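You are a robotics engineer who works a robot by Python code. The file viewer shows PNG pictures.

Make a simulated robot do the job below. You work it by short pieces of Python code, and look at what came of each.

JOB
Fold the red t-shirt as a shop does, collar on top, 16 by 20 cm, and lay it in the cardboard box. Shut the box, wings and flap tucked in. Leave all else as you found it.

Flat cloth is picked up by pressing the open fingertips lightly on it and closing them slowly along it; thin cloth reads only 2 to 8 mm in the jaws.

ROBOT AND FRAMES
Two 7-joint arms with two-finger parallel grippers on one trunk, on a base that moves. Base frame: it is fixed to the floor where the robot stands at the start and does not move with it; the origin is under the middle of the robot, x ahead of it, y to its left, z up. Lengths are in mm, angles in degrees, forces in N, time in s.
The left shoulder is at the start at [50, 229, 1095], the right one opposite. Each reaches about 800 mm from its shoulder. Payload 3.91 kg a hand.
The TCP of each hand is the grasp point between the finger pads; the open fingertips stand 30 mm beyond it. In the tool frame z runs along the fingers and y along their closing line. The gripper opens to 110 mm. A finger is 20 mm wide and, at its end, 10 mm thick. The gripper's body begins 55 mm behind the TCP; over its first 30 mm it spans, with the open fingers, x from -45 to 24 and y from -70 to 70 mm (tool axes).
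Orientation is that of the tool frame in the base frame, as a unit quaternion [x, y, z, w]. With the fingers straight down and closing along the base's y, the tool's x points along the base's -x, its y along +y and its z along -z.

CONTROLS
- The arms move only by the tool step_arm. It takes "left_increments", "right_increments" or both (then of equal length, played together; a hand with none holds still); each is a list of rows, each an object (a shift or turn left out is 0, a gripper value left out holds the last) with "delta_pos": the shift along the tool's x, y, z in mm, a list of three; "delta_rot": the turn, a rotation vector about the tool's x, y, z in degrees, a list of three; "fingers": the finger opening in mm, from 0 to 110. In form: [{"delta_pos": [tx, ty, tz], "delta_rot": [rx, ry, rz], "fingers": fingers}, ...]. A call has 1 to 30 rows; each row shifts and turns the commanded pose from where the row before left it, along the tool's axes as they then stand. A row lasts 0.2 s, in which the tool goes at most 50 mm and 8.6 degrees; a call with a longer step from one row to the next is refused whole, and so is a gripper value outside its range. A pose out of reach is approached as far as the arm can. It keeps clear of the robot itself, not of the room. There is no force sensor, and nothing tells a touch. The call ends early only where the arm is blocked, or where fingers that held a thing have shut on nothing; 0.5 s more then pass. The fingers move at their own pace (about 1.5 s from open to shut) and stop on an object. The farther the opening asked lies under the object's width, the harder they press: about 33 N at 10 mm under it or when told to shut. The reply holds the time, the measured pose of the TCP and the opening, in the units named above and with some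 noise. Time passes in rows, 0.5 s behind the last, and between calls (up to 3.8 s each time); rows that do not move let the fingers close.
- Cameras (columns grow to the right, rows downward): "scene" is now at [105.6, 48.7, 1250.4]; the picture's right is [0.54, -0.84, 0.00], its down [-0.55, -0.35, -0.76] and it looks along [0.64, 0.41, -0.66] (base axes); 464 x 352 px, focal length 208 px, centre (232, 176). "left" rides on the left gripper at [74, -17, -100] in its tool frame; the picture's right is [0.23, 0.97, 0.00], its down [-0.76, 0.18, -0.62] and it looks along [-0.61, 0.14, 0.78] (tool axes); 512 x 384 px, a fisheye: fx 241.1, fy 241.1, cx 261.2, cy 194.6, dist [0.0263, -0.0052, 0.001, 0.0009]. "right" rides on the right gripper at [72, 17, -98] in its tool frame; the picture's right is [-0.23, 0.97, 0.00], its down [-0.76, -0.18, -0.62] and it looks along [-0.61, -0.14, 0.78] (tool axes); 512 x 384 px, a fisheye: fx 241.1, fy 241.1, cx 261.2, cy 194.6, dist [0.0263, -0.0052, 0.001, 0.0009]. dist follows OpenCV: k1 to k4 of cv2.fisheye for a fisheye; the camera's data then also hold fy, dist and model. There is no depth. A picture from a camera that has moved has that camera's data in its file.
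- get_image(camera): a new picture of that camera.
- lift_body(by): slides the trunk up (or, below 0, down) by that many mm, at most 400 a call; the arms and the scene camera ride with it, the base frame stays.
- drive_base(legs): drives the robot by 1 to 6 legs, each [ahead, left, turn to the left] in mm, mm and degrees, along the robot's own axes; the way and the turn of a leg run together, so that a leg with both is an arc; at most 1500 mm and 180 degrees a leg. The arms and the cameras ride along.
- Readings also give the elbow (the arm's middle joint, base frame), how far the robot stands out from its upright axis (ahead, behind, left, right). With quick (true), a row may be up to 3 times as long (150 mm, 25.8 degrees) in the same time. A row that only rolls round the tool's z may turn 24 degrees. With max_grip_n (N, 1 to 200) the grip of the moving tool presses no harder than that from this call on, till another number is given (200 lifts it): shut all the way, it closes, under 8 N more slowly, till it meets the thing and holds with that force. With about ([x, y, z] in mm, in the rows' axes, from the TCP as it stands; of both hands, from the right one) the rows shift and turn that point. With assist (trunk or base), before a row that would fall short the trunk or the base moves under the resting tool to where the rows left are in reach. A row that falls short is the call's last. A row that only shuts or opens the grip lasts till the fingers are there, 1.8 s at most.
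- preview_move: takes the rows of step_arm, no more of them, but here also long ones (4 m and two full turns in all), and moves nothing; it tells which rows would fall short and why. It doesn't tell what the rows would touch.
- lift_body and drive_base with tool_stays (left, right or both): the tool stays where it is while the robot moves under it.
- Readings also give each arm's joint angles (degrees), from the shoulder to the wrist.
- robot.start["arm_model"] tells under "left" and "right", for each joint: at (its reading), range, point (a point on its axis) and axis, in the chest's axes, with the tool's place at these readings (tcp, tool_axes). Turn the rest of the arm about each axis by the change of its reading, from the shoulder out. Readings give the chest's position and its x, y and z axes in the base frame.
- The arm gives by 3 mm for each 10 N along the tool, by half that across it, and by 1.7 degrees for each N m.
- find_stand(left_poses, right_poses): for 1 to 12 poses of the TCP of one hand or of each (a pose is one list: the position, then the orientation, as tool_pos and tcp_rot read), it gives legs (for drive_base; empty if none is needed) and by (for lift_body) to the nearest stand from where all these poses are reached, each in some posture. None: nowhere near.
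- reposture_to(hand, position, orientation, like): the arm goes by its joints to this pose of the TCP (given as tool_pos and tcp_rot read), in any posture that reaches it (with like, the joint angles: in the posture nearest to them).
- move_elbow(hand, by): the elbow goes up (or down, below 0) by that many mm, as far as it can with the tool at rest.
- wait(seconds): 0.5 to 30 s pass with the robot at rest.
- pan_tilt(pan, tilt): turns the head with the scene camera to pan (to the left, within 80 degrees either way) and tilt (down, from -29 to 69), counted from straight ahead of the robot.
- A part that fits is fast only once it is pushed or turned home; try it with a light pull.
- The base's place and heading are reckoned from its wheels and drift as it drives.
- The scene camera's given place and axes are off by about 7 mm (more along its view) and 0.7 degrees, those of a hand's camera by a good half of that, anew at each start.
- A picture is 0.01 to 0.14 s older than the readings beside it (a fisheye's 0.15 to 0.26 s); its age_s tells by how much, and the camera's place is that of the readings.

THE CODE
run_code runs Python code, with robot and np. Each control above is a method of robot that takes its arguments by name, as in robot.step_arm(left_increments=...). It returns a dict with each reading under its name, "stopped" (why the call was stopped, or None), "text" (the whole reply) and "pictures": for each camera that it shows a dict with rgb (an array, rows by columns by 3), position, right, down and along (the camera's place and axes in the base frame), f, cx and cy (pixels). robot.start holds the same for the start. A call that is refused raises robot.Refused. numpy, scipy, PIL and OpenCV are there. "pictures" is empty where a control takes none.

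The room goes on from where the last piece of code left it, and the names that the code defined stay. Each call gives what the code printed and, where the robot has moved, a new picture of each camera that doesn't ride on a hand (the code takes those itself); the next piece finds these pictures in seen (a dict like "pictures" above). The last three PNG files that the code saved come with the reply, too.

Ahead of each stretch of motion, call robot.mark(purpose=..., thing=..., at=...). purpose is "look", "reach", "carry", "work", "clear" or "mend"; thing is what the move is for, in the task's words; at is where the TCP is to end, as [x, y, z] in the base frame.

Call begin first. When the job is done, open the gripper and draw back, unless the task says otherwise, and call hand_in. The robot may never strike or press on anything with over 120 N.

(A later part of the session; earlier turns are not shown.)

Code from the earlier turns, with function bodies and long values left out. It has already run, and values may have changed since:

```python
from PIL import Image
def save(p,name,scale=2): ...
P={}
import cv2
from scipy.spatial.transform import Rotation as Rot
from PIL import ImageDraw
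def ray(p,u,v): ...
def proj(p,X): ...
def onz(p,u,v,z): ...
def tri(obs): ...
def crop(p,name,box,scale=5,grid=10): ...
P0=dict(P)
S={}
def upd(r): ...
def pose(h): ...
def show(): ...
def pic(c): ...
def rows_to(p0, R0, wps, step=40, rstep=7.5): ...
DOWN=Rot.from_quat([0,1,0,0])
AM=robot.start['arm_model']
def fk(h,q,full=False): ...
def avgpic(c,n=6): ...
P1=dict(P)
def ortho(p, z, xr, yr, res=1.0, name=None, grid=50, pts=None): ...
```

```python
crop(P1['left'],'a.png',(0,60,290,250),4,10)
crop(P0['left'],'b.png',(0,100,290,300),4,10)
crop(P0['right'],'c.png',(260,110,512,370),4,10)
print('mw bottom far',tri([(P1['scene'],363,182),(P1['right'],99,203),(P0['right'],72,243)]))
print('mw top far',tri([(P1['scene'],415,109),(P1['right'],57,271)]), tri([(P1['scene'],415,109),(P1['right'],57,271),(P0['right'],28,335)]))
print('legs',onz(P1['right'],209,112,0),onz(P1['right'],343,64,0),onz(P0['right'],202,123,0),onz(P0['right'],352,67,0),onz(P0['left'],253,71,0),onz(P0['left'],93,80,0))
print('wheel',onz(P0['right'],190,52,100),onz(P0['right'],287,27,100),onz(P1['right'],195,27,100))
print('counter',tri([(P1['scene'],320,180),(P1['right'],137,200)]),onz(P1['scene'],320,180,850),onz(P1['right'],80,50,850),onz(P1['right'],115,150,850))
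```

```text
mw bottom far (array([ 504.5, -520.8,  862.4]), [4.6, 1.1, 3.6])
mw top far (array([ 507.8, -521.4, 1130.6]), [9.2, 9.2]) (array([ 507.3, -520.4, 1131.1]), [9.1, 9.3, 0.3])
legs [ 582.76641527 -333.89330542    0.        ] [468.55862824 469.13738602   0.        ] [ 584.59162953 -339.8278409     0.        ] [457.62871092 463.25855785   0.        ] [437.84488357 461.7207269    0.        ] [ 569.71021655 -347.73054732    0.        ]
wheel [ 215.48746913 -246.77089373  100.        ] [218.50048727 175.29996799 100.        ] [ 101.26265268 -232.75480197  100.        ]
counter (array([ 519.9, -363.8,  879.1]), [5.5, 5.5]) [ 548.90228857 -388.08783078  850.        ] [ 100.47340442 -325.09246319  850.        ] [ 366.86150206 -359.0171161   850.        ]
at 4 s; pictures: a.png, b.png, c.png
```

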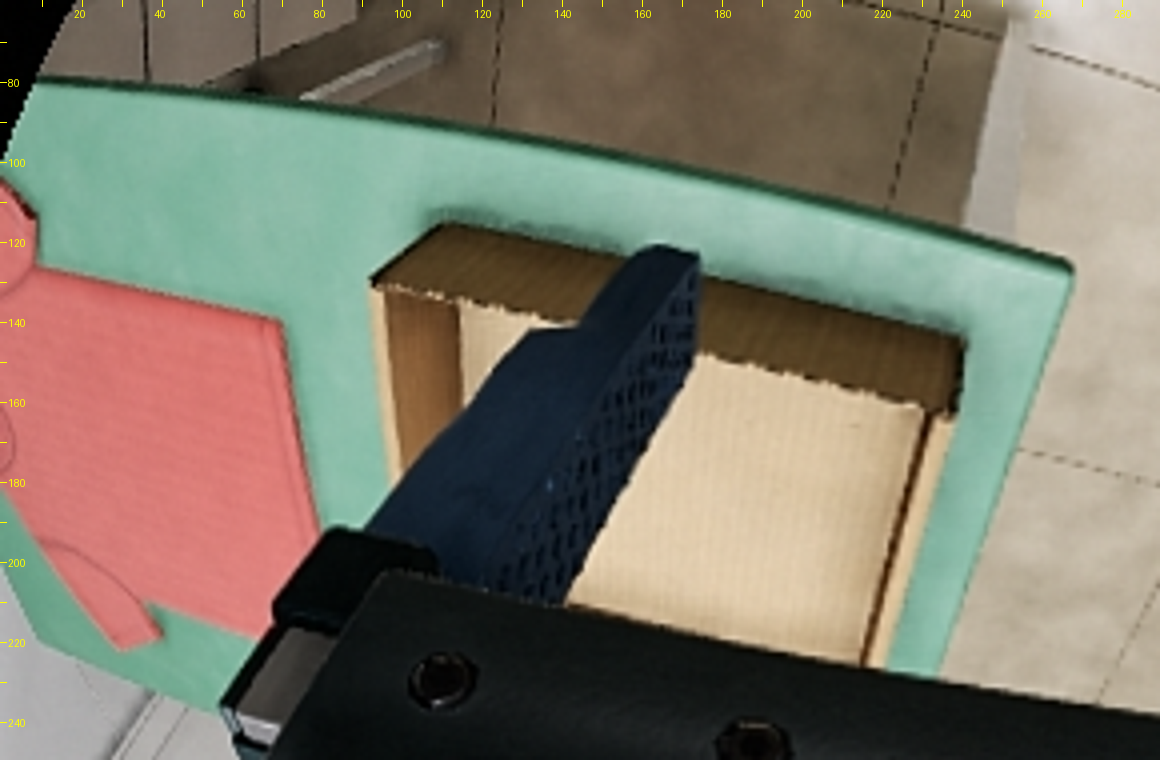

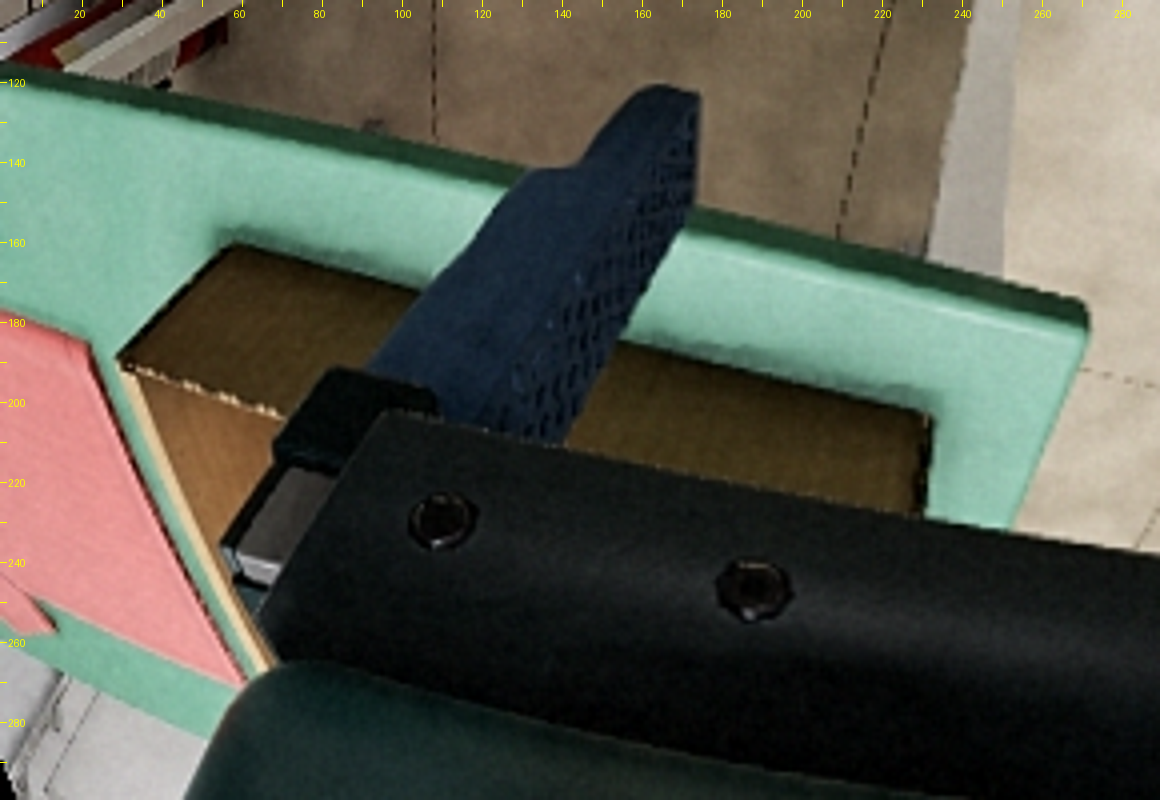

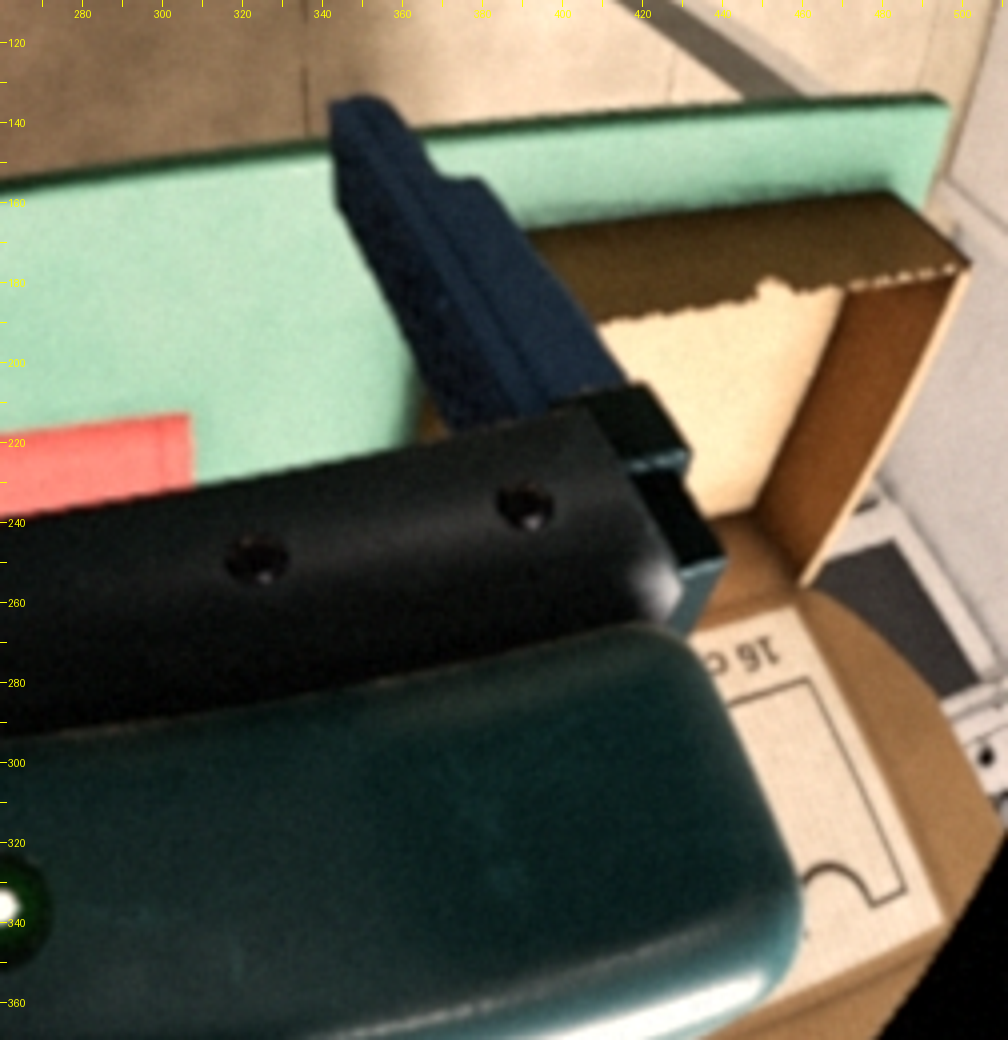

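```python
from scipy.optimize import least_squares
CAL={c:np.zeros(6) for c in('scene','left','right')}
def cor(p,c,cal=None):
    v=CAL[c] if cal is None else cal
    M=np.stack([p['right'],p['down'],p['along']],1)
    U,_,Vt=np.linalg.svd(M);M=U@Vt
    M2=M@Rot.from_rotvec(np.radians(v[3:])).as_matrix()
    q=dict(p);q['position']=np.array(p['position'])+M@v[:3];q['right'],q['down'],q['along']=M2.T
    return q
VIEWS={'s0':(P0['scene'],'scene'),'l0':(P0['left'],'left'),'r0':(P0['right'],'right'),'s1':(P1['scene'],'scene'),'l1':(P1['left'],'left'),'r1':(P1['right'],'right')}
OBS={
 'tabFL':(1,{'s0':(161.5,162.5),'l0':(272,183.5),'r0':(497.5,136),'s1':(26.5,245.3),'l1':(268,127.5),'r1':(451,105.5)}),
 'tabFR':(1,{'s1':(336,223),'r1':(115,151)}),
 'tabBR':(1,{'s1':(287,117.5),'l1':(9,219.5)}),
 'hemN':(1,{'s0':(307.2,193.5),'r0':(306.5,212.5),'s1':(184.7,197.8),'r1':(296,165.3),'l1':(69.5,139),'l0':(21.5,185)}),
 'hemF':(1,{'s1':(189.6,140.3),'l0':(60.5,270.5)}),
 'slvNup':(1,{'s1':(282,215.3),'r1':(168.5,153)}),
 'slvNlo':(1,{'s1':(252.3,203),'r1':(205.5,165),'l1':(9,113.5),'s0':(404.5,249.5)}),
 'pitN':(1,{'s1':(255.2,193.8),'r1':(204.3,177.7),'l1':(8.5,126)}),
 'slvFlo':(1,{'s1':(239.7,131.3),'l1':(40.3,218.7),'l0':(13.8,257)}),
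 'slvFup':(1,{'s1':(256,124),'l1':(29,222)}),
 'bFLt':(0,{'s0':(176,139),'r0':(502,174.7),'s1':(31.5,216.7),'r1':(453.7,134),'l1':(239.5,163)}),
 'bFRt':(0,{'s0':(252.5,172),'l0':(28.5,189),'s1':(135.7,210),'l1':(91.7,129.7)}),
 'bFRb':(1,{'s0':(251.8,191.8),'l0':(57.3,160.3),'s1':(143.3,222),'l1':(109.7,115.3)}),
 'bFLb':(1,{'s0':(179.5,157),'l0':(232.3,202.7),'s1':(48,229),'l1':(240.7,144),'r1':(439,123),'r0':(481,157)}),
 'bBLt':(0,{'s0':(224.5,112),'r0':(460.5,256),'s1':(72,155.5),'r1':(431,210.5)}),
 'bBLi':(0,{'s0':(226.5,129),'r0':(447.5,238),'s1':(83.5,169.3),'r1':(420.5,196)}),
 'cardBL':(0,{'s0':(229.3,109.5),'r0':(457.5,261)}),
 'cardTL':(0,{'s0':(228.3,39.3),'r0':(495.5,339.5)}),
}
def bundle(OBS,VIEWS,z0=865,zfix=None):
    names=list(OBS);X0=[]
    for n in names:
        X0.append(tri([(VIEWS[k][0],*uv) for k,uv in OBS[n][1].items()])[0])
    vk=list(VIEWS)
    def res(x,dbg=False):
        cal={c:x[6*i:6*i+6] for i,c in enumerate(CAL)};z=x[18];off=x[19:19+3*len(vk)].reshape(-1,3);X=x[19+3*len(vk):].reshape(-1,3)
        V={k:cor(p,c,cal[c]) for k,(p,c) in VIEWS.items()}
        for i,k in enumerate(vk): V[k]['position']=V[k]['position']+off[i]
        r=[]
        for n,Xn in zip(names,X):
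            for k,uv in OBS[n][1].items():
                e=(proj(V[k],Xn)-np.array(uv))/0.6;r+=list(e)
                if dbg and np.abs(e).max()>2: print(n,k,(e*.6).round(1))
            if OBS[n][0]: r.append((Xn[2]-z)/1.5)
        r+=list(cal['scene']/[4,4,6,.5,.5,.5])+list(cal['left']/[3,3,3,.4,.4,.4])+list(cal['right']/[3,3,3,.4,.4,.4])+list(off.ravel()/1.0)
        if zfix: r.append((z-zfix)/1.0)
        return np.array(r)
    x=least_squares(res,np.r_[np.zeros(18),z0,np.zeros(3*len(vk)),np.ravel(X0)],loss='soft_l1').x
    res(x,True)
    for i,c in enumerate(CAL): CAL[c]=x[6*i:6*i+6];print(c,CAL[c].round(2))
    print('z',x[18]);X=x[19+3*len(vk):].reshape(-1,3)
    for n,Xn in zip(names,X): print(n,Xn.round(1))
    return dict(zip(names,X)),x[18]
PT,ZT=bundle(OBS,VIEWS)
ortho(cor(P1['scene'],'scene'),ZT,(350,1000),(-420,560),0.8,'a.png')
```

```text
tabFL s0 [-0.8 -1.8]
hemF s1 [0.7 1.4]
scene [ 2.26 10.97 -0.78  0.11  0.16  0.52]
left [-3.    2.17  6.73 -0.29  0.69 -0.35]
right [ 2.93  0.26 -6.39  0.49  0.03 -0.21]
z 857.2937415295819
tabFL [424.6 512.4 853.9]
tabFR [ 362.3 -355.6  857.1]
tabBR [ 921.9 -393.3  856.9]
hemN [519.7  82.  856.9]
hemF [805.5  60.2 857.9]
slvNup [ 411.3 -208.9  857.3]
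slvNlo [ 467.7 -130.9  857.3]
pitN [ 502.7 -147.   857.2]
slvFlo [ 843.1 -156.4  858. ]
slvFup [ 886.1 -238.7  857.9]
bFLt [468.  473.2 921.7]
bFRt [448.2 203.9 925.5]
bFRb [449.3 203.1 857.5]
bFLb [466.  470.3 857.6]
bBLt [708.4 455.3 921.4]
bBLi [703.2 448.  858.8]
cardBL [697.5 431.  938.5]
cardTL [ 708.7  437.7 1147. ]
at 4 s; pictures: a.png
```

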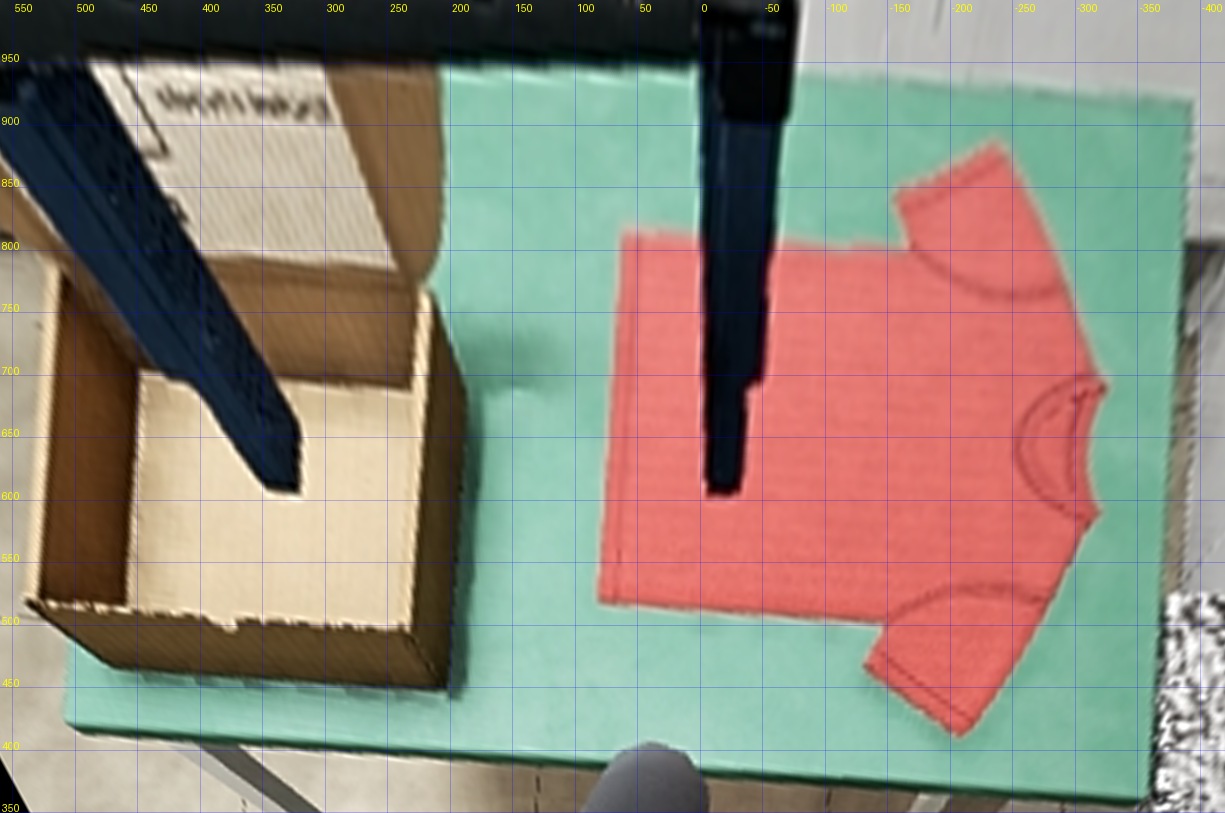

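```python
def TR(psi,tilt=0,tdir=0):
    # tool orientation: camera side toward azimuth psi; hand leans by tilt toward azimuth tdir
    R=Rot.from_euler('z',psi-180,degrees=True)*DOWN
    a=np.radians(tdir);ax=np.cross([0,0,1],[np.cos(a),np.sin(a),0])
    return Rot.from_rotvec(ax*np.radians(tilt))*R
def ik(h,p,R,chest,q0,wq=0.0,mid=None):
    # chest=(x,y,z,heading)
    Rc=Rot.from_euler('z',chest[3],degrees=True);pl=Rc.inv().apply(np.array(p,float)-chest[:3]);Rl=(Rc.inv()*R).as_matrix()
    rg=np.array(AM[h]['range']);q=np.clip(np.array(q0,float),rg[:,0]+1,rg[:,1]-1);c=rg.mean(1);w=(rg[:,1]-rg[:,0])/2
    for it in range(120):
        pp,RR,pts,axs=fk(h,q,True)
        e=np.r_[pl-pp,200*Rot.from_matrix(Rl@RR.T).as_rotvec()]
        J=np.vstack([np.cross(axs,pp-pts).T,200*axs.T])
        Jp=J.T@np.linalg.inv(J@J.T+25*np.eye(6));dq=Jp@e
        if wq and it<90:
            g=-((q-c)/w)**7*wq;N=np.eye(7)-np.linalg.pinv(J)@J;dq+=N@g
        m=np.abs(dq).max()
        if m>.25:dq*=.25/m
        q=np.clip(q+np.degrees(dq),rg[:,0],rg[:,1])
        if np.linalg.norm(e)<.2 and (not wq or it>=90):break
    pp,RR,pts,axs=fk(h,q,True)
    err=np.linalg.norm(np.r_[pl-pp,200*Rot.from_matrix(Rl@RR.T).as_rotvec()])
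    marg=np.minimum(q-rg[:,0],rg[:,1]-q).min()
    return q,err,marg,Rc.apply(pts[3])+chest[:3]
def trace(h,poses,chest,q0,wq=.3):
    q=q0
    for p,R in poses:
        q,err,m,el=ik(h,p,R,np.array(chest,float),q,wq);print(h[0],np.round(p),q.round(),'err %.1f marg %.0f'%(err,m),'elb',el.round())
    return q
for ch in [(120,0,1265,-4),(150,20,1200,-4)]:
    print(ch)
    trace('left',[((450,250,1050),TR(135)),((585,60,887),TR(86)),((660,55,1060),TR(86)),((470,68,890),TR(86,30,176)),((610,58,887),TR(86)),((450,70,1060),TR(86)),((580,-115,887),TR(-4,8,0))],ch,S['left_joint angles'])
    trace('right',[((450,-150,1050),TR(220)),((560,-275,887),TR(266)),((640,-280,1060),TR(266)),((445,-268,890),TR(266,30,176)),((590,-278,887),TR(266)),((425,-265,1060),TR(266)),((460,-108,887),TR(176,12,180))],ch,S['right_joint angles'])
```

```text
(120, 0, 1265, -4)
l [ 450  250 1050] [-36. 123.  22. 136.  96. -59.  19.] err 0.0 marg 8 elb [ 320.  473. 1394.]
l [585  60 887] [-66. 147.  43.  96.  97. -43. -18.] err 198.0 marg 0 elb [ 446.  364. 1360.]
l [ 660   55 1060] [-66. 147.  60.  81. 112. -69. -37.] err 129.2 marg 0 elb [ 446.  361. 1365.]
l [470  68 890] [-66. 147.  38. 134.  26. -73.  54.] err 219.9 marg 0 elb [ 446.  366. 1359.]
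l [610  58 887] [-66. 147.  43.  91. 102. -44. -23.] err 212.3 marg 0 elb [ 446.  364. 1360.]
l [ 450   70 1060] [-66. 147.  64. 127.  98. -67.   1.] err 17.1 marg 0 elb [ 446.  361. 1367.]
l [ 580 -115  887] [ -66.  147.   54.   88.  108.  -49. -103.] err 357.8 marg 0 elb [ 446.  362. 1364.]
r [ 450 -150 1050] [  96.   42. -101.  127.  -91.   81. -139.] err 0.0 marg 17 elb [ 384. -440. 1285.]
r [ 560 -275  887] [  91.   41. -127.   93.  -91.   53. -172.] err 160.3 marg 0 elb [ 384. -440. 1257.]
r [ 640 -280 1060] [  90.   42.  -93.   81.  -90.   87. -172.] err 202.9 marg 0 elb [ 385. -439. 1264.]
r [ 445 -268  890] [  77.   62. -128.  131. -164.   61. -169.] err 11.8 marg 0 elb [ 290. -507. 1217.]
r [ 590 -278  887] [  86.   40. -119.   85.  -91.   58. -172.] err 180.5 marg 0 elb [ 388. -434. 1236.]
r [ 425 -265 1060] [  99.   68. -103.  134.  -91.   84. -172.] err 110.3 marg 0 elb [ 269. -520. 1281.]
r [ 460 -108  887] [  69.   31. -107.  117. -132.   75.  -84.] err 0.0 marg 27 elb [ 397. -395. 1161.]
(150, 20, 1200, -4)
l [ 450  250 1050] [-26. 120.  29. 142. 107. -70.  22.] err 0.0 marg 2 elb [ 320.  502. 1339.]
l [585  60 887] [-66. 147.  51. 103.  97. -52. -13.] err 146.5 marg 0 elb [ 476.  383. 1298.]
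l [ 660   55 1060] [-66. 147.  70.  86. 110. -79. -30.] err 105.9 marg 0 elb [ 476.  380. 1304.]
l [470  68 890] [-66. 147.  48. 141.  38. -79.  52.] err 181.4 marg 0 elb [ 477.  383. 1297.]
l [610  58 887] [-66. 147.  51.  98. 100. -52. -18.] err 159.2 marg 0 elb [ 476.  383. 1298.]
l [ 450   70 1060] [-66. 147.  78. 130. 107. -77.   6.] err 17.8 marg 0 elb [ 474.  380. 1308.]
l [ 580 -115  887] [-66. 147.  61.  92. 109. -56. -98.] err 324.6 marg 0 elb [ 476.  381. 1301.]
r [ 450 -150 1050] [ 106.   48.  -97.  134.  -79.   86. -139.] err 0.0 marg 10 elb [ 384. -443. 1257.]
r [ 560 -275  887] [  99.   52. -125.  106.  -92.   62. -172.] err 158.3 marg 0 elb [ 370. -459. 1220.]
r [ 640 -280 1060] [  92.   48.  -84.   89.  -89.   98. -172.] err 198.4 marg 0 elb [ 391. -444. 1210.]
r [ 445 -268  890] [ 103.   71. -147.  144. -162.   61. -172.] err 4.0 marg 0 elb [ 275. -509. 1208.]
r [ 590 -278  887] [  94.   50. -118.   98.  -91.   65. -172.] err 174.3 marg 0 elb [ 380. -453. 1204.]
r [ 425 -265 1060] [  80.   74.  -67.  139.  -81.  101. -172.] err 115.9 marg 0 elb [ 264. -512. 1190.]
r [ 460 -108  887] [  77.   37. -106.  131. -126.   81.  -80.] err 0.0 marg 13 elb [ 421. -402. 1135.]
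at 4 s; pictures: none, as the robot has not moved
```

```python
rng=np.random.default_rng(0)
def branches(h,p,R,ch,n=30):
    rg=np.array(AM[h]['range']);out=[]
    for _ in range(n):
        q,err,m,el=ik(h,p,R,np.array(ch,float),rng.uniform(rg[:,0],rg[:,1]),.3)
        if err<1 and not any(np.abs(q-o[0]).max()<20 for o in out): out.append((q,m,el))
    for q,m,el in sorted(out,key=lambda o:-o[1]): print(h[0],q.round(),round(m),el.round())
    return out
ch=(120,0,1265,-4)
bl=branches('left',(585,60,930),TR(86),ch);br=branches('right',(560,-275,930),TR(266),ch)
```

```text
l [ 63.  27. -80.  91.  66. -88. -27.] 27 [ 451.  328. 1140.]
l [  63.   27.  -80.   91. -114.   88.  153.] 19 [ 450.  328. 1138.]
r [ 71.  50. -91.  97.  76. -76. -41.] 39 [ 342. -469. 1195.]
r [  64.   49.  -82.   97. -108.   81.  138.] 34 [ 335. -467. 1173.]
r [ 29. -23.  26.  97. 146. 112.  61.] 0 [ 316. -130. 1021.]
at 4 s; pictures: none, as the robot has not moved
```

```python
def chest():
    c=S['chest position'];ax=np.array(S['chest axes']);return np.array([c[0],c[1],c[2],S['robot x, y, heading'][2]])
def sweep(h,q1):
    q0=np.array(S[h+'_joint angles']);ch=chest()
    for s in np.linspace(0,1,7):
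        p,R,pts,_=fk(h,q0+(q1-q0)*s,True);print((p+ch[:3]).round(),'wrist',(pts[5]+ch[:3]).round(),'elb',(pts[3]+ch[:3]).round(),R[:,2].round(1))
ch=chest()
ql=trace('left',[((430,40,1050),TR(90))],ch,[63,27,-80,91,66,-88,-27]);sweep('left',ql)
qr=trace('right',[((440,-290,1050),TR(270))],ch,[71,50,-91,97,76,-76,-41]);sweep('right',qr)
ch=(110,40,1265,-4)
trace('left',[((540,60,1050),TR(86)),((585,60,887),TR(86)),((660,55,1060),TR(86)),((470,68,890),TR(86,30,176)),((610,58,887),TR(86)),((450,70,1060),TR(86)),((580,-115,887),TR(-4,8,0))],ch,ql)
trace('right',[((540,-280,1050),TR(266)),((560,-275,887),TR(266)),((640,-280,1060),TR(266)),((445,-268,890),TR(266,30,176)),((590,-278,887),TR(266)),((425,-265,1060),TR(266)),((460,-108,887),TR(176,12,180))],ch,qr)
```

```text
l [ 430   40 1050] [ 94.  22. -99. 100.  92. -82. -13.] err 0.0 marg 33 elb [ 345.  326. 1281.]
[ 324.  476. 1168.] wrist [ 324.  477. 1358.] elb [  48.  540. 1256.] [ 0. -0. -1.]
[ 321.  469. 1103.] wrist [ 317.  510. 1288.] elb [  32.  532. 1197.] [ 0.  -0.2 -1. ]
[ 354.  397. 1044.] wrist [ 351.  481. 1214.] elb [  63.  510. 1133.] [ 0.  -0.4 -0.9]
[ 401.  276. 1026.] wrist [ 411.  386. 1180.] elb [ 136.  475. 1097.] [-0.1 -0.6 -0.8]
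[ 423.  146. 1041.] wrist [ 454.  251. 1196.] elb [ 229.  430. 1110.] [-0.2 -0.6 -0.8]
[ 418.   55. 1053.] wrist [ 452.  121. 1228.] elb [ 307.  379. 1176.] [-0.2 -0.3 -0.9]
[ 430.   41. 1050.] wrist [ 430.   41. 1240.] elb [ 345.  326. 1281.] [-0.  0. -1.]
r [ 440 -290 1050] [ 90.  61. -95. 107.  89. -86. -44.] err 0.0 marg 29 elb [ 217. -491. 1264.]
[ 286.   48. 1251.] wrist [ 286.   48. 1441.] elb [ 334. -245. 1391.] [-0.  0. -1.]
[ 247.   94. 1284.] wrist [ 339.    2. 1423.] elb [ 336. -294. 1368.] [-0.5  0.5 -0.7]
[ 306.  121. 1363.] wrist [ 384.  -49. 1396.] elb [ 329. -340. 1344.] [-0.4  0.9 -0.2]
[ 452.   79. 1387.] wrist [ 418. -106. 1363.] elb [ 313. -385. 1320.] [0.2 1.  0.1]
[ 577.  -38. 1298.] wrist [ 439. -166. 1324.] elb [ 289. -425. 1298.] [ 0.7  0.7 -0.1]
[ 573. -182. 1148.] wrist [ 447. -227. 1282.] elb [ 257. -460. 1278.] [ 0.7  0.2 -0.7]
[ 441. -289. 1050.] wrist [ 440. -289. 1240.] elb [ 218. -490. 1264.] [ 0. -0. -1.]
l [ 540   60 1050] [ 94.  24. -99. 101.  92. -82. -13.] err 0.0 marg 33 elb [ 474.  350. 1281.]
l [585  60 887] [ 68.  18. -92.  79.  70. -77. -26.] err 0.0 marg 38 elb [ 458.  323. 1150.]
l [ 660   55 1060] [ 92.  14. -96.  68.  94. -85. -36.] err 0.0 marg 30 elb [ 485.  298. 1274.]
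l [470  68 890] [ 53.  27. -98. 118.  19. -89.   7.] err 0.0 marg 26 elb [ 411.  371. 1092.]
l [610  58 887] [ 67.  16. -90.  72.  71. -78. -31.] err 0.0 marg 37 elb [ 460.  309. 1148.]
l [ 450   70 1060] [  97.   27. -100.  121.   92.  -81.    3.] err 0.0 marg 23 elb [ 468.  366. 1297.]
l [ 580 -115  887] [  67.  -23.  -88.   24.   78.  -80. -132.] err 3.6 marg 0 elb [ 421.  108. 1157.]
r [ 540 -280 1050] [ 90.  59. -95. 104.  89. -85. -45.] err 0.0 marg 30 elb [ 300. -460. 1264.]
r [ 560 -275  887] [ 63.  50. -85.  89.  72. -73. -50.] err 0.0 marg 42 elb [ 319. -430. 1168.]
r [ 640 -280 1060] [ 92.  43. -96.  76.  92. -86. -57.] err 0.0 marg 29 elb [ 368. -407. 1270.]
r [ 445 -268  890] [ 37.  73. -81. 128.  18. -57. -13.] err 0.0 marg 16 elb [ 193. -486. 1178.]
r [ 590 -278  887] [ 63.  46. -83.  80.  73. -75. -54.] err 0.0 marg 40 elb [ 335. -414. 1162.]
r [ 425 -265 1060] [ 88.  74. -91. 131.  88. -88. -33.] err 0.0 marg 13 elb [ 227. -491. 1260.]
r [ 460 -108  887] [ 56.  40. -91. 118.  44. -80.  82.] err 0.0 marg 26 elb [ 336. -392. 1124.]
at 4 s; pictures: none, as the robot has not moved
```

```python
robot.mark(purpose='reach',thing='red t-shirt',at=[430,-290,1060])
try:
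    r=upd(robot.reposture_to(hand='right',position=[430,-290,1060],orientation=TR(270).as_quat().tolist(),like=qr.tolist()));print(r['text'][:200])
    robot.mark(purpose='reach',thing='red t-shirt',at=[430,40,1060])
    r=upd(robot.reposture_to(hand='left',position=[430,40,1060],orientation=TR(90).as_quat().tolist(),like=ql.tolist()));print(r['text'][:200])
except robot.Refused as e: print('REF',e)
show()
```

```text
t: 8.9
left_tool_pos: [324.6, 476.1, 1169.0]
left_tcp_rot: [0.004, 1.0, -0.002, 0.002]
left_gripper_width: 110.0
left_joint angles: [-51.0, 85.2, 71.2, 110.4, 94.4, -109.6, 16.4]
left_elbow: [49.1, 53
t: 14.1
left_tool_pos: [430.2, 39.9, 1060.1]
left_tcp_rot: [0.706, 0.708, -0.001, 0.0]
left_gripper_width: 110.0
left_joint angles: [92.5, 22.1, -95.1, 99.4, 91.7, -85.5, -12.7]
left_elbow: [343.9, 32
left [430.2, 39.9, 1060.1] [0.706, 0.708, -0.001, 0.0] 110.0 [92.5, 22.1, -95.1, 99.4, 91.7, -85.5, -12.7] elb [343.9, 326.9, 1272.9]
right [429.3, -290.4, 1060.4] [0.707, -0.707, -0.001, -0.002] 110.0 [89.2, 62.9, -91.1, 109.6, 89.1, -88.2, -43.3] elb [209.1, -495.9, 1259.1]
t 14.1 chest [0.1, 0.1, 1261.9] base [0.2, 1.2, -0.1]
at 14 s; pictures: scene
```

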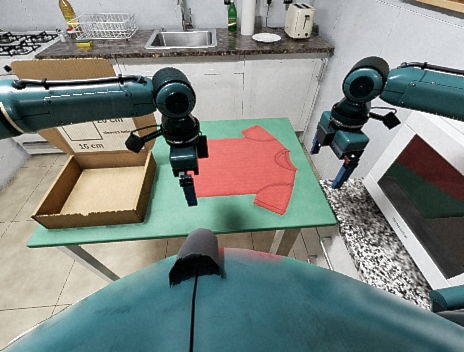

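```python
for c in['scene','left','right']: avgpic(c,4)
P2=dict(P)
robot.mark(purpose='reach',thing='red t-shirt',at=[550,50,1060])
r=upd(robot.drive_base(legs=[[120,38,-3.7]]));show()
for c in['scene','left','right']: save(avgpic(c,4),c+'.png')
P3=dict(P)
```

```text
left [553.9, 45.6, 1059.6] [0.728, 0.686, -0.002, 0.0] 110.0 [92.4, 22.1, -95.0, 99.4, 91.7, -85.5, -12.7] elb [486.1, 338.0, 1272.0]
right [532.7, -283.5, 1059.7] [-0.684, 0.729, 0.001, 0.001] 110.0 [89.1, 62.8, -91.1, 109.5, 89.1, -88.1, -43.3] elb [299.0, -475.1, 1259.0]
t 15.7 chest [122.3, 33.4, 1262.0] base [117.8, 29.6, -3.8]
at 16 s; pictures: scene, scene.png, left.png, right.png
```

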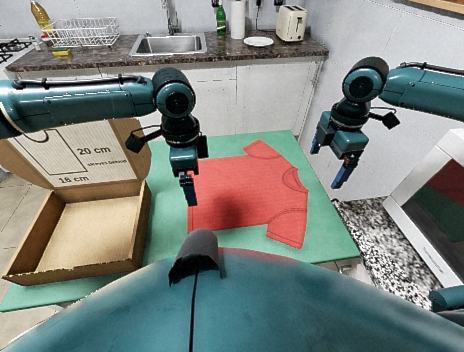

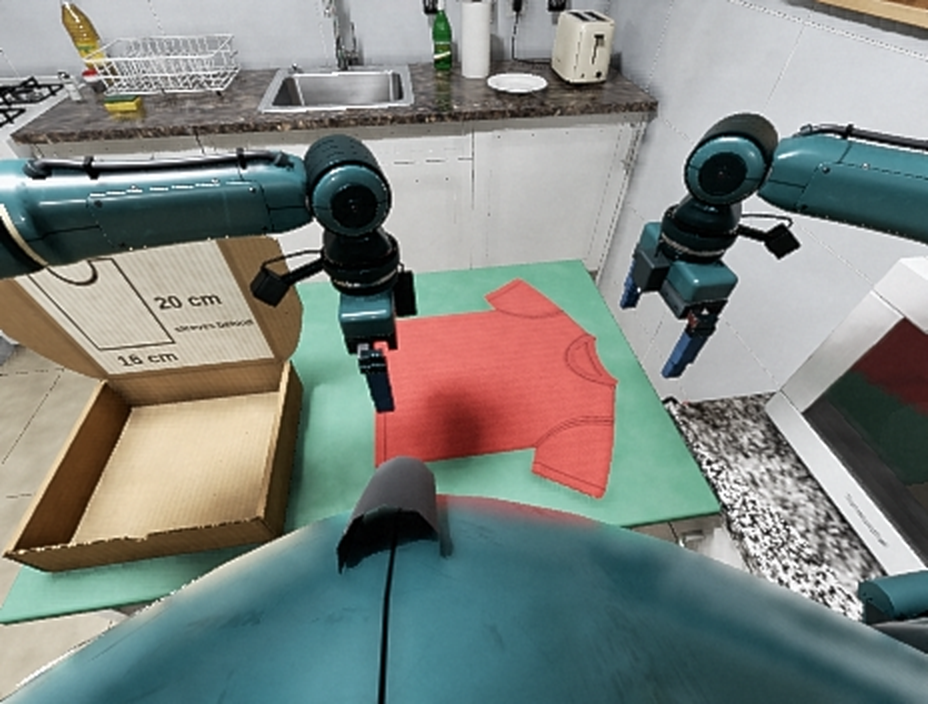

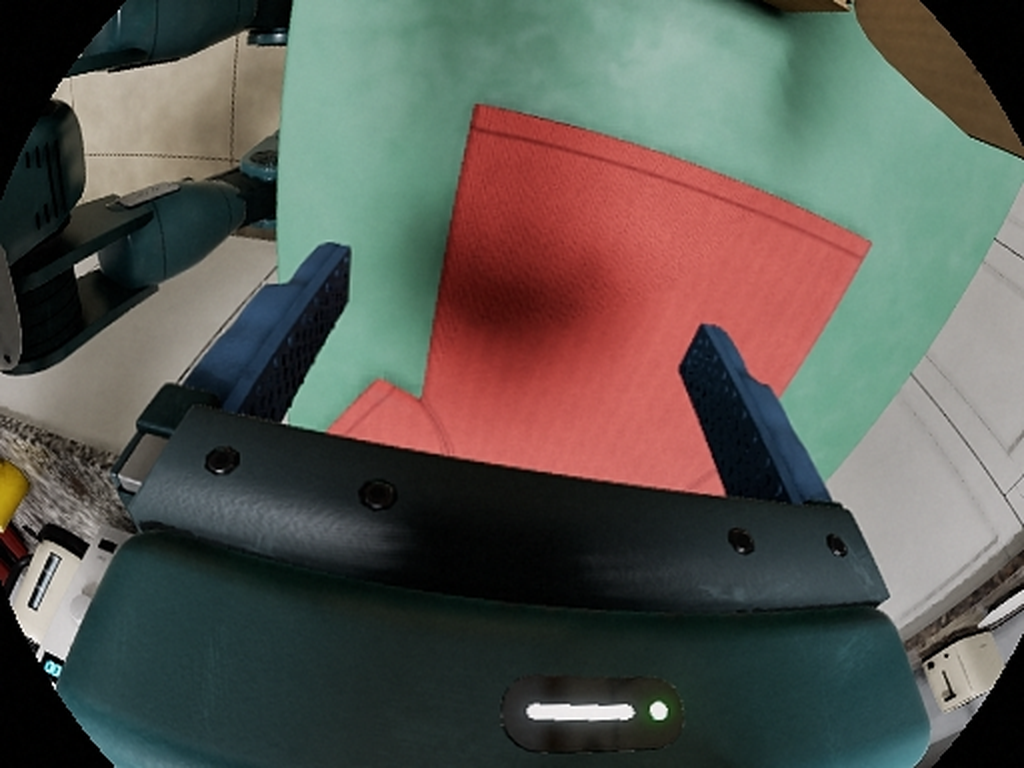

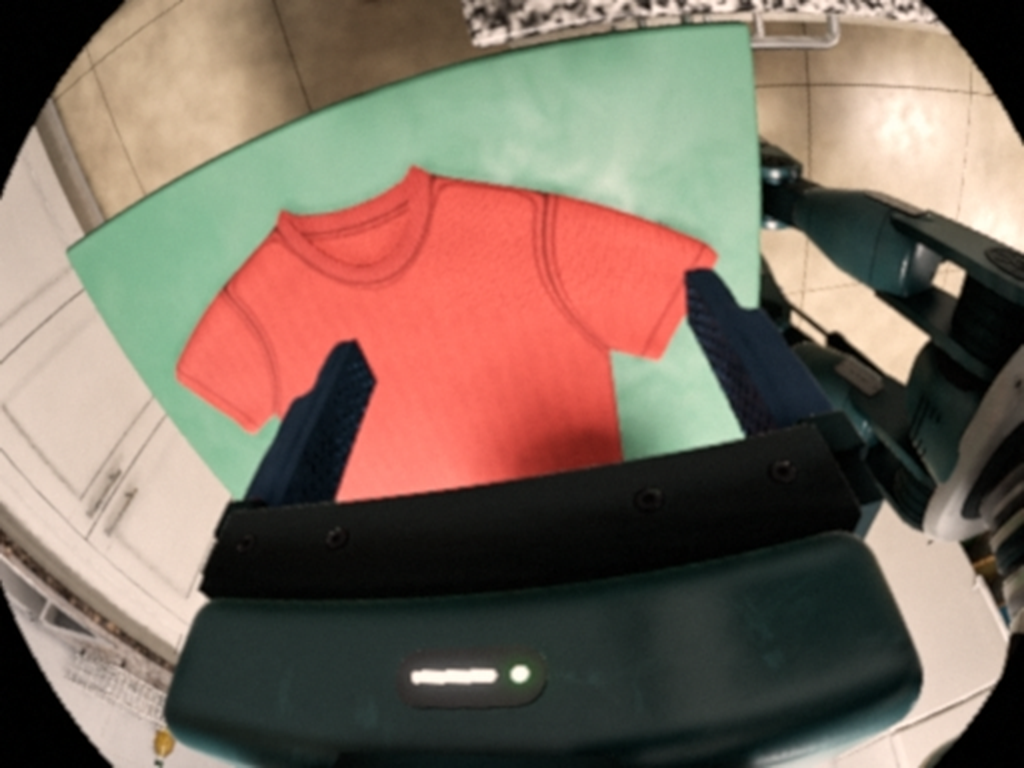

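```python
from scipy import ndimage as ndi
def redness(p):
    a=p['rgb'].astype(float)+1;return (a[...,0]-a[...,1])/(a[...,0]+a[...,1])
def edgepts(p):
    a=p['rgb'].astype(float);d=a[...,0]-a[...,1];rn=redness(p)
    red=(rn>.17)&(a[...,0]>110)&(a[...,1]-a[...,2]<18);grn=(rn<-.05)&(a[...,1]>110)
    lab,n=ndi.label(red);red=lab==(np.argmax(np.bincount(lab.ravel())[1:])+1)
    cs,_=cv2.findContours(red.astype(np.uint8),cv2.RETR_EXTERNAL,cv2.CHAIN_APPROX_NONE);c=max(cs,key=len)[:,0].astype(float)
    g=ndi.gaussian_filter(red.astype(float),2);gy,gx=np.gradient(g);out=[]
    for u,v in c:
        n=-np.array([gx[int(v),int(u)],gy[int(v),int(u)]]);n/=np.linalg.norm(n)+1e-9
        t=np.arange(-4,4.1,.25);uv=np.array([u,v])+t[:,None]*n
        if uv.min()<1 or uv[-1,0]>a.shape[1]-2 or uv[-1,1]>a.shape[0]-2: continue
        if not grn[int(round(uv[-1,1])),int(round(uv[-1,0]))]: continue
        s=ndi.map_coordinates(d,[uv[:,1],uv[:,0]],order=1);m=(s[0]+s[-1])/2;i=np.argmax(s<m)
        if i==0: continue
        out.append(uv[i-1]+(uv[i]-uv[i-1])*(s[i-1]-m)/(s[i-1]-s[i]))
    return np.array(out)
def rays(p,uv):
    x=(uv[:,0]-p['cx'])/p['f'];y=(uv[:,1]-p['cy'])/p['f']
    if p.get('model')=='fisheye':
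        td=np.hypot(x,y);k=p['dist'];t=td.copy()
        for _ in range(8): t=t-(t*(1+k[0]*t**2+k[1]*t**4+k[2]*t**6+k[3]*t**8)-td)/(1+3*k[0]*t**2+5*k[1]*t**4+7*k[2]*t**6+9*k[3]*t**8)
        s=np.sin(t)/np.maximum(td,1e-9);d=np.stack([x*s,y*s,np.cos(t)],1)
    else: d=np.stack([x,y,np.ones_like(x)],1)
    return d@np.stack([p['right'],p['down'],p['along']])
def plane(p,uv,z):
    d=rays(p,uv);return p['position']+d*((z-p['position'][2])/d[:,2])[:,None]
for k,PP in(('2',P2),('3',P3)):
    for c in CAL: VIEWS[c[0]+k]=(PP[c],c)
EP={k:edgepts(p) for k,(p,c) in VIEWS.items()}
print({k:len(v) for k,v in EP.items()})
def shirtpoly(s):
    x0,y0,a,wh,wp,lp,w1,l1,w2,l2,wn,ln,wc,lc,lb=s
    half=np.array([(wh,0),(wp,lp),(w1,l1),(w2,l2),(wn,ln),(wc,lc),(wc*.6,lb+(lc-lb)*.3)]);pts=np.vstack([half,[(0,lb)],half[::-1]*[-1,1]])
    a=np.radians(a);ex=np.array([np.cos(a),np.sin(a)]);ey=np.array([np.sin(a),-np.cos(a)])
    return np.array([x0,y0])+pts[:,:1]*ex+pts[:,1:]*ey
def polydist(X,poly):
    A=poly;B=np.roll(poly,-1,0);D=B-A;t=np.clip(((X[:,None]-A)*D).sum(-1)/(D*D).sum(-1),0,1);E=X[:,None]-(A+t[...,None]*D);d=np.linalg.norm(E,axis=-1);i=d.argmin(1);r=np.arange(len(X))
    return d[r,i]*np.sign(D[i,0]*E[r,i,1]-D[i,1]*E[r,i,0])
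vk=list(VIEWS);names=list(OBS)
def res(x):
    cal={c:x[6*i:6*i+6] for i,c in enumerate(CAL)};z=x[18];s=x[19:34];drift=x[34:37];off=x[37:37+3*len(vk)].reshape(-1,3);X=x[37+3*len(vk):].reshape(-1,3)
    poly=shirtpoly(s);r=[];V={}
    for i,k in enumerate(vk):
        p,c=VIEWS[k];q=cor(p,c,cal[c]);q['position']=q['position']+off[i]
        if k[1]!='3':
            Rz=Rot.from_euler('z',drift[2],degrees=True);q['position']=Rz.apply(q['position'])+[drift[0],drift[1],0]
            for a in('right','down','along'):q[a]=Rz.apply(q[a])
        V[k]=q
        if len(EP[k]):
            W=plane(q,EP[k][::3],z+2);dist=np.linalg.norm(W-q['position'],axis=1);r+=list(polydist(W[:,:2],poly)/(dist/230*1.0))
    for n,Xn in zip(names,X):
        for k,uv in OBS[n][1].items(): r+=list((proj(V[k],Xn)-np.array(uv))/0.8)
        if OBS[n][0]: r.append((Xn[2]-z)/2)
    r+=list(cal['scene']/[4,4,6,.5,.5,.5])+list(cal['left']/[3,3,3,.4,.4,.4])+list(cal['right']/[3,3,3,.4,.4,.4])+list(off.ravel()/1.0)+list(drift/[3,3,.3])
    return np.array(r)
x0=np.r_[CAL['scene'],CAL['left'],CAL['right'],ZT,[666,72,-3.8,147,147,228,185,214,238,295,62,385,52,397,385],0,0,0,np.zeros(3*len(vk)),np.ravel([PT[n] for n in names])]
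sol=least_squares(res,x0,loss='soft_l1',max_nfev=25);x=sol.x
for i,c in enumerate(CAL): CAL[c]=x[6*i:6*i+6];print(c,CAL[c].round(2))
ZT=x[18];SH=x[19:34];print('z',ZT,'shirt',SH.round(1),'drift',x[34:37].round(2),np.std(sol.fun));print(x[37:37+3*len(vk)].reshape(-1,3).round(1))
PT=dict(zip(names,x[37+3*len(vk):].reshape(-1,3)));print({k:v.round(0).tolist() for k,v in PT.items()})
poly=shirtpoly(SH);print(poly.round(0))
ortho(cor(P3['right'],'right'),ZT+2,(380,920),(-380,-100),0.5,'a.png',pts=poly)
ortho(cor(P3['left'],'left'),ZT+2,(380,920),(-200,220),0.6,'b.png',pts=poly)
```

```text
{'s0': 127, 'l0': 148, 'r0': 121, 's1': 314, 'l1': 205, 'r1': 188, 's2': 247, 'l2': 409, 'r2': 411, 's3': 284, 'l3': 397, 'r3': 417}
scene [ 0.39  8.02 -1.9   0.06  0.23  0.47]
left [-3.17  3.45  6.23 -0.33  0.61 -0.27]
right [ 0.44 -0.63 -8.25  0.23  0.29 -0.2 ]
z 858.1302642094281 shirt [665.9  74.7  -3.5 149.3 149.9 230.7 187.8 214.8 242.2 303.6  49.5 396.3
  53.3 399.6 383.8] drift [-0.44 -0.36  0.07] 0.5410534743192025
[[ 0.  -0.3  0.1]
 [ 0.1  0.   0.8]
 [ 0.4  0.3  0.1]
 [-0.4  0.1 -0. ]
 [ 0.3  0.  -0.7]
 [-0.6 -0.2  0.8]
 [-0.   0.  -0. ]
 [-0.2 -0.2 -0.4]
 [ 0.3  0.2 -0.3]
 [ 0.4  0.2 -0.1]
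 [-0.   0.1  0.3]
 [-0.3 -0.2 -0.2]]
{'tabFL': [423.0, 512.0, 857.0], 'tabFR': [363.0, -356.0, 858.0], 'tabBR': [922.0, -393.0, 858.0], 'hemN': [520.0, 82.0, 859.0], 'hemF': [806.0, 60.0, 859.0], 'slvNup': [412.0, -209.0, 858.0], 'slvNlo': [468.0, -131.0, 859.0], 'pitN': [503.0, -147.0, 858.0], 'slvFlo': [843.0, -157.0, 860.0], 'slvFup': [886.0, -238.0, 859.0], 'bFLt': [466.0, 473.0, 925.0], 'bFRt': [447.0, 205.0, 928.0], 'bFRb': [449.0, 204.0, 860.0], 'bFLb': [465.0, 470.0, 860.0], 'bBLt': [705.0, 455.0, 926.0], 'bBLi': [699.0, 447.0, 865.0], 'cardBL': [691.0, 428.0, 945.0], 'cardTL': [693.0, 429.0, 1152.0]}
[[ 815.   66.]
 [ 801. -165.]
 [ 840. -151.]
 [ 889. -243.]
 [ 691. -324.]
 [ 695. -327.]
 [ 674. -315.]
 [ 643. -308.]
 [ 610. -311.]
 [ 588. -321.]
 [ 592. -318.]
 [ 406. -214.]
 [ 465. -128.]
 [ 502. -147.]
 [ 517.   84.]]
Traceback (most recent call last):
  File "code14", line 65, in <module>
    ortho(cor(P3['right'],'right'),ZT+2,(380,920),(-380,-100),0.5,'a.png',pts=poly)
    ~~~~~^^^^^^^^^^^^^^^^^^^^^^^^^^^^^^^^^^^^^^^^^^^^^^^^^^^^^^^^^^^^^^^^^^^^^^^^^^
  File "code6", line 22, in ortho
    for q in pts or []:
             ^^^^^^^^^
ValueError: The truth value of an array with more than one element is ambiguous. Use a.any() or a.all()
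at 16 s; pictures: none, as the robot has not moved
```

```python
ZT=858.
A0=np.radians(-3.5);EX=np.array([np.cos(A0),np.sin(A0),0]);EY=np.array([np.sin(A0),-np.cos(A0),0]);UP=np.array([0,0,1.])
O=np.array([665.9,74.7,0])
def SP(w,l,h): return O+w*EX+l*EY+UP*(ZT+h)
def tcp(tip,R): return np.array(tip,float)-30*R.apply([0,0,1])
CMD={}
def go(L=None,R=None,fromcmd=False,preview=False,step=40,rstep=7.5,**kw):
    W={h:w for h,w in(('left',L),('right',R)) if w}
    st={h:(CMD[h] if fromcmd and h in CMD else pose(h)) for h in W}
    n=len(next(iter(W.values())));WW={h:[] for h in W};cur=dict(st)
    for i in range(n):
        k=1
        for h in W:
            w=W[h][i];k=max(k,int(np.ceil(np.linalg.norm(np.array(w[0])-cur[h][0])/step)),int(np.ceil(np.degrees((cur[h][1].inv()*w[1]).magnitude())/rstep)),w[3] if len(w)>3 else 1)
        for h in W:
            w=W[h][i];WW[h].append((w[0],w[1],w[2],k));cur[h]=(np.array(w[0],float),w[1])
    rows={h+'_increments':rows_to(*st[h],WW[h]) for h in W}
    N=len(next(iter(rows.values())))
    if preview:
        print(N,'rows:',robot.preview_move(**{k:v[:30] for k,v in rows.items()})['text']);return
    for i in range(0,N,30):
        r=upd(robot.step_arm(**{k:v[i:i+30] for k,v in rows.items()},**kw))
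        if r.get('stopped'): print(r['text']);break
    for h in W:
        CMD[h]=cur[h];p,Q=pose(h);print(h,'at',p,'err',(p-cur[h][0]).round(1),'rot',np.degrees((Q*cur[h][1].inv()).as_rotvec()).round(1),'grip',S[h+'_gripper_width'],'q',np.round(S[h+'_joint angles']).tolist(),'elb',np.round(S[h+'_elbow']).tolist())
    return r
def look(names=('left','right'),n=3):
    for c in names: save(avgpic(c,n),c+'.png')
RL=TR(86.5);RR=TR(266.5)
WF=83
gl=lambda h:tcp(SP(-WF,17,h),RL); gr=lambda h:tcp(SP(-WF,357,h),RR)
robot.mark(purpose='reach',thing='red t-shirt',at=gl(0).round().tolist())
L=[(gl(80),RL,52,4),(gl(22),RL,52,3)];R=[(gr(80),RR,52,4),(gr(22),RR,52,3)]
go(L,R,preview=True)
go(L,R)
look()
```

```text
7 rows: every row is in reach
left at [581.7  62.9 910.4] err [-0.3  0.1  0.4] rot [0.  0.2 0. ] grip 51.7 q [78.0, 20.0, -104.0, 87.0, 80.0, -72.0, -20.0] elb [482.0, 330.0, 1196.0]
right at [ 561.  -276.6  910.2] err [-0.3 -0.   0.2] rot [ 0.1  0.1 -0.1] grip 51.7 q [74.0, 53.0, -98.0, 95.0, 78.0, -70.0, -46.0] elb [335.0, -446.0, 1204.0]
at 18 s; pictures: scene, left.png, right.png
```

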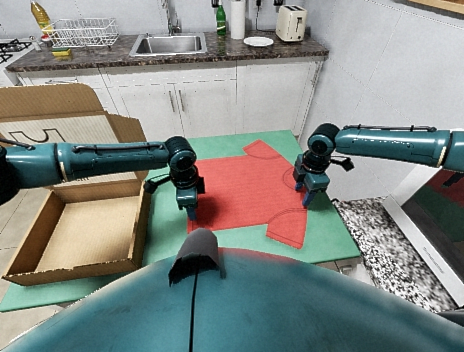

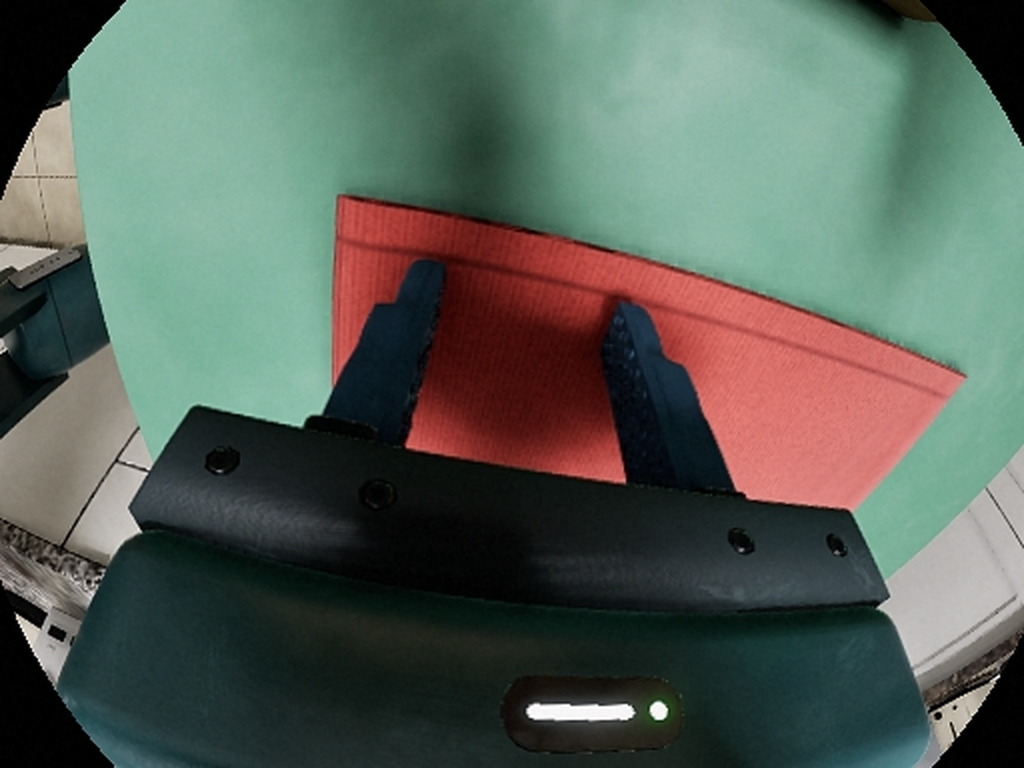

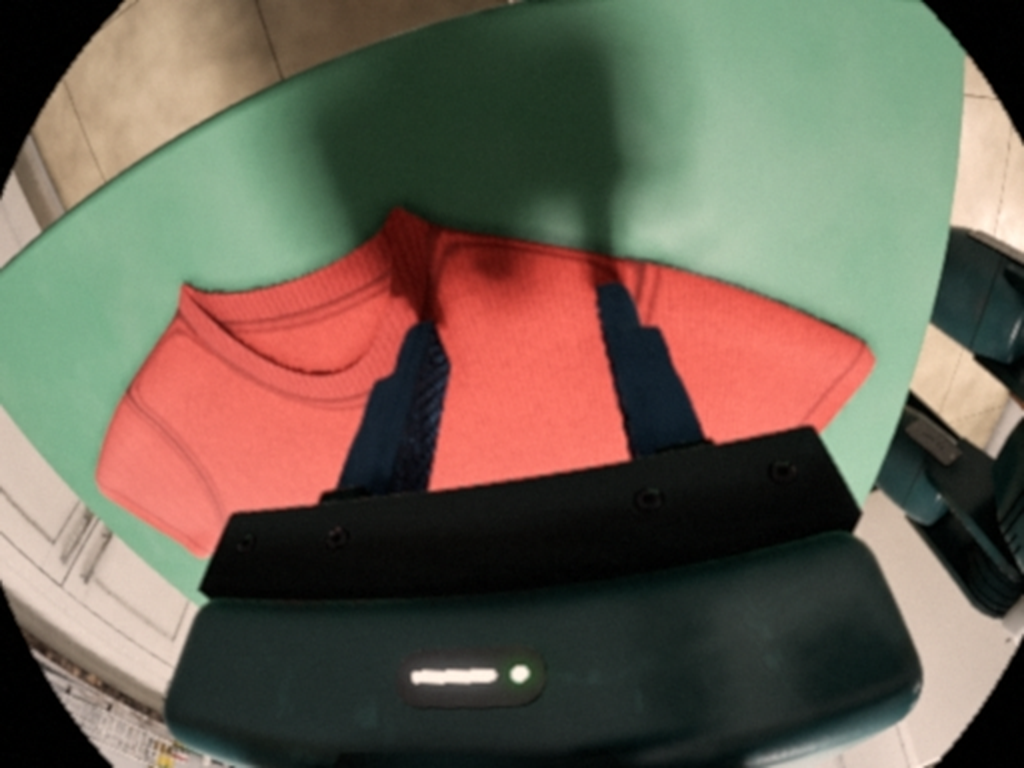

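```python
def overlay(c,name,pts,box=None,scale=3,p=None,raw=False):
    p=p or P[c];q=p if raw else cor(p,c);box=box or (0,0,p['rgb'].shape[1],p['rgb'].shape[0])
    im=Image.fromarray(p['rgb']).crop(box);im=im.resize((im.width*scale,im.height*scale),Image.BICUBIC);d=ImageDraw.Draw(im)
    for X,col in pts:
        u,v=proj(q,X)
        if np.isnan(u):continue
        u=(u+.5-box[0])*scale;v=(v+.5-box[1])*scale;d.ellipse([u-2,v-2,u+2,v+2],fill=col)
    im.save(name)
def tips(h,dz=0):
    p,R=pose(h);w=S[h+'_gripper_width']/2
    return [p+R.apply([x,s*(w+t),30])-UP*dz for x in(-10,10) for s in(-1,1) for t in(0,10)]
for h in('left','right'):
    overlay(h,h+'.png',[(t,'yellow') for t in tips(h)]+[(t,'white') for t in tips(h,20)]+[(np.r_[q,ZT+2],'cyan') for q in poly],box=(80,70,490,260),scale=3)
    e=edgepts(P[h])
    for z in(ZT-2,ZT+2,ZT+6):
        d=polydist(plane(cor(P[h],h),e,z)[:,:2],poly);print(h,z,len(e),np.median(d).round(1),np.percentile(np.abs(d),80).round(1))
```

```text
left 856.0 267 -1.6 6.5
left 860.0 267 -0.3 0.4
left 864.0 267 1.0 6.8
right 856.0 235 0.7 11.6
right 860.0 235 1.5 2.8
right 864.0 235 0.5 5.8
at 18 s; pictures: left.png, right.png
```

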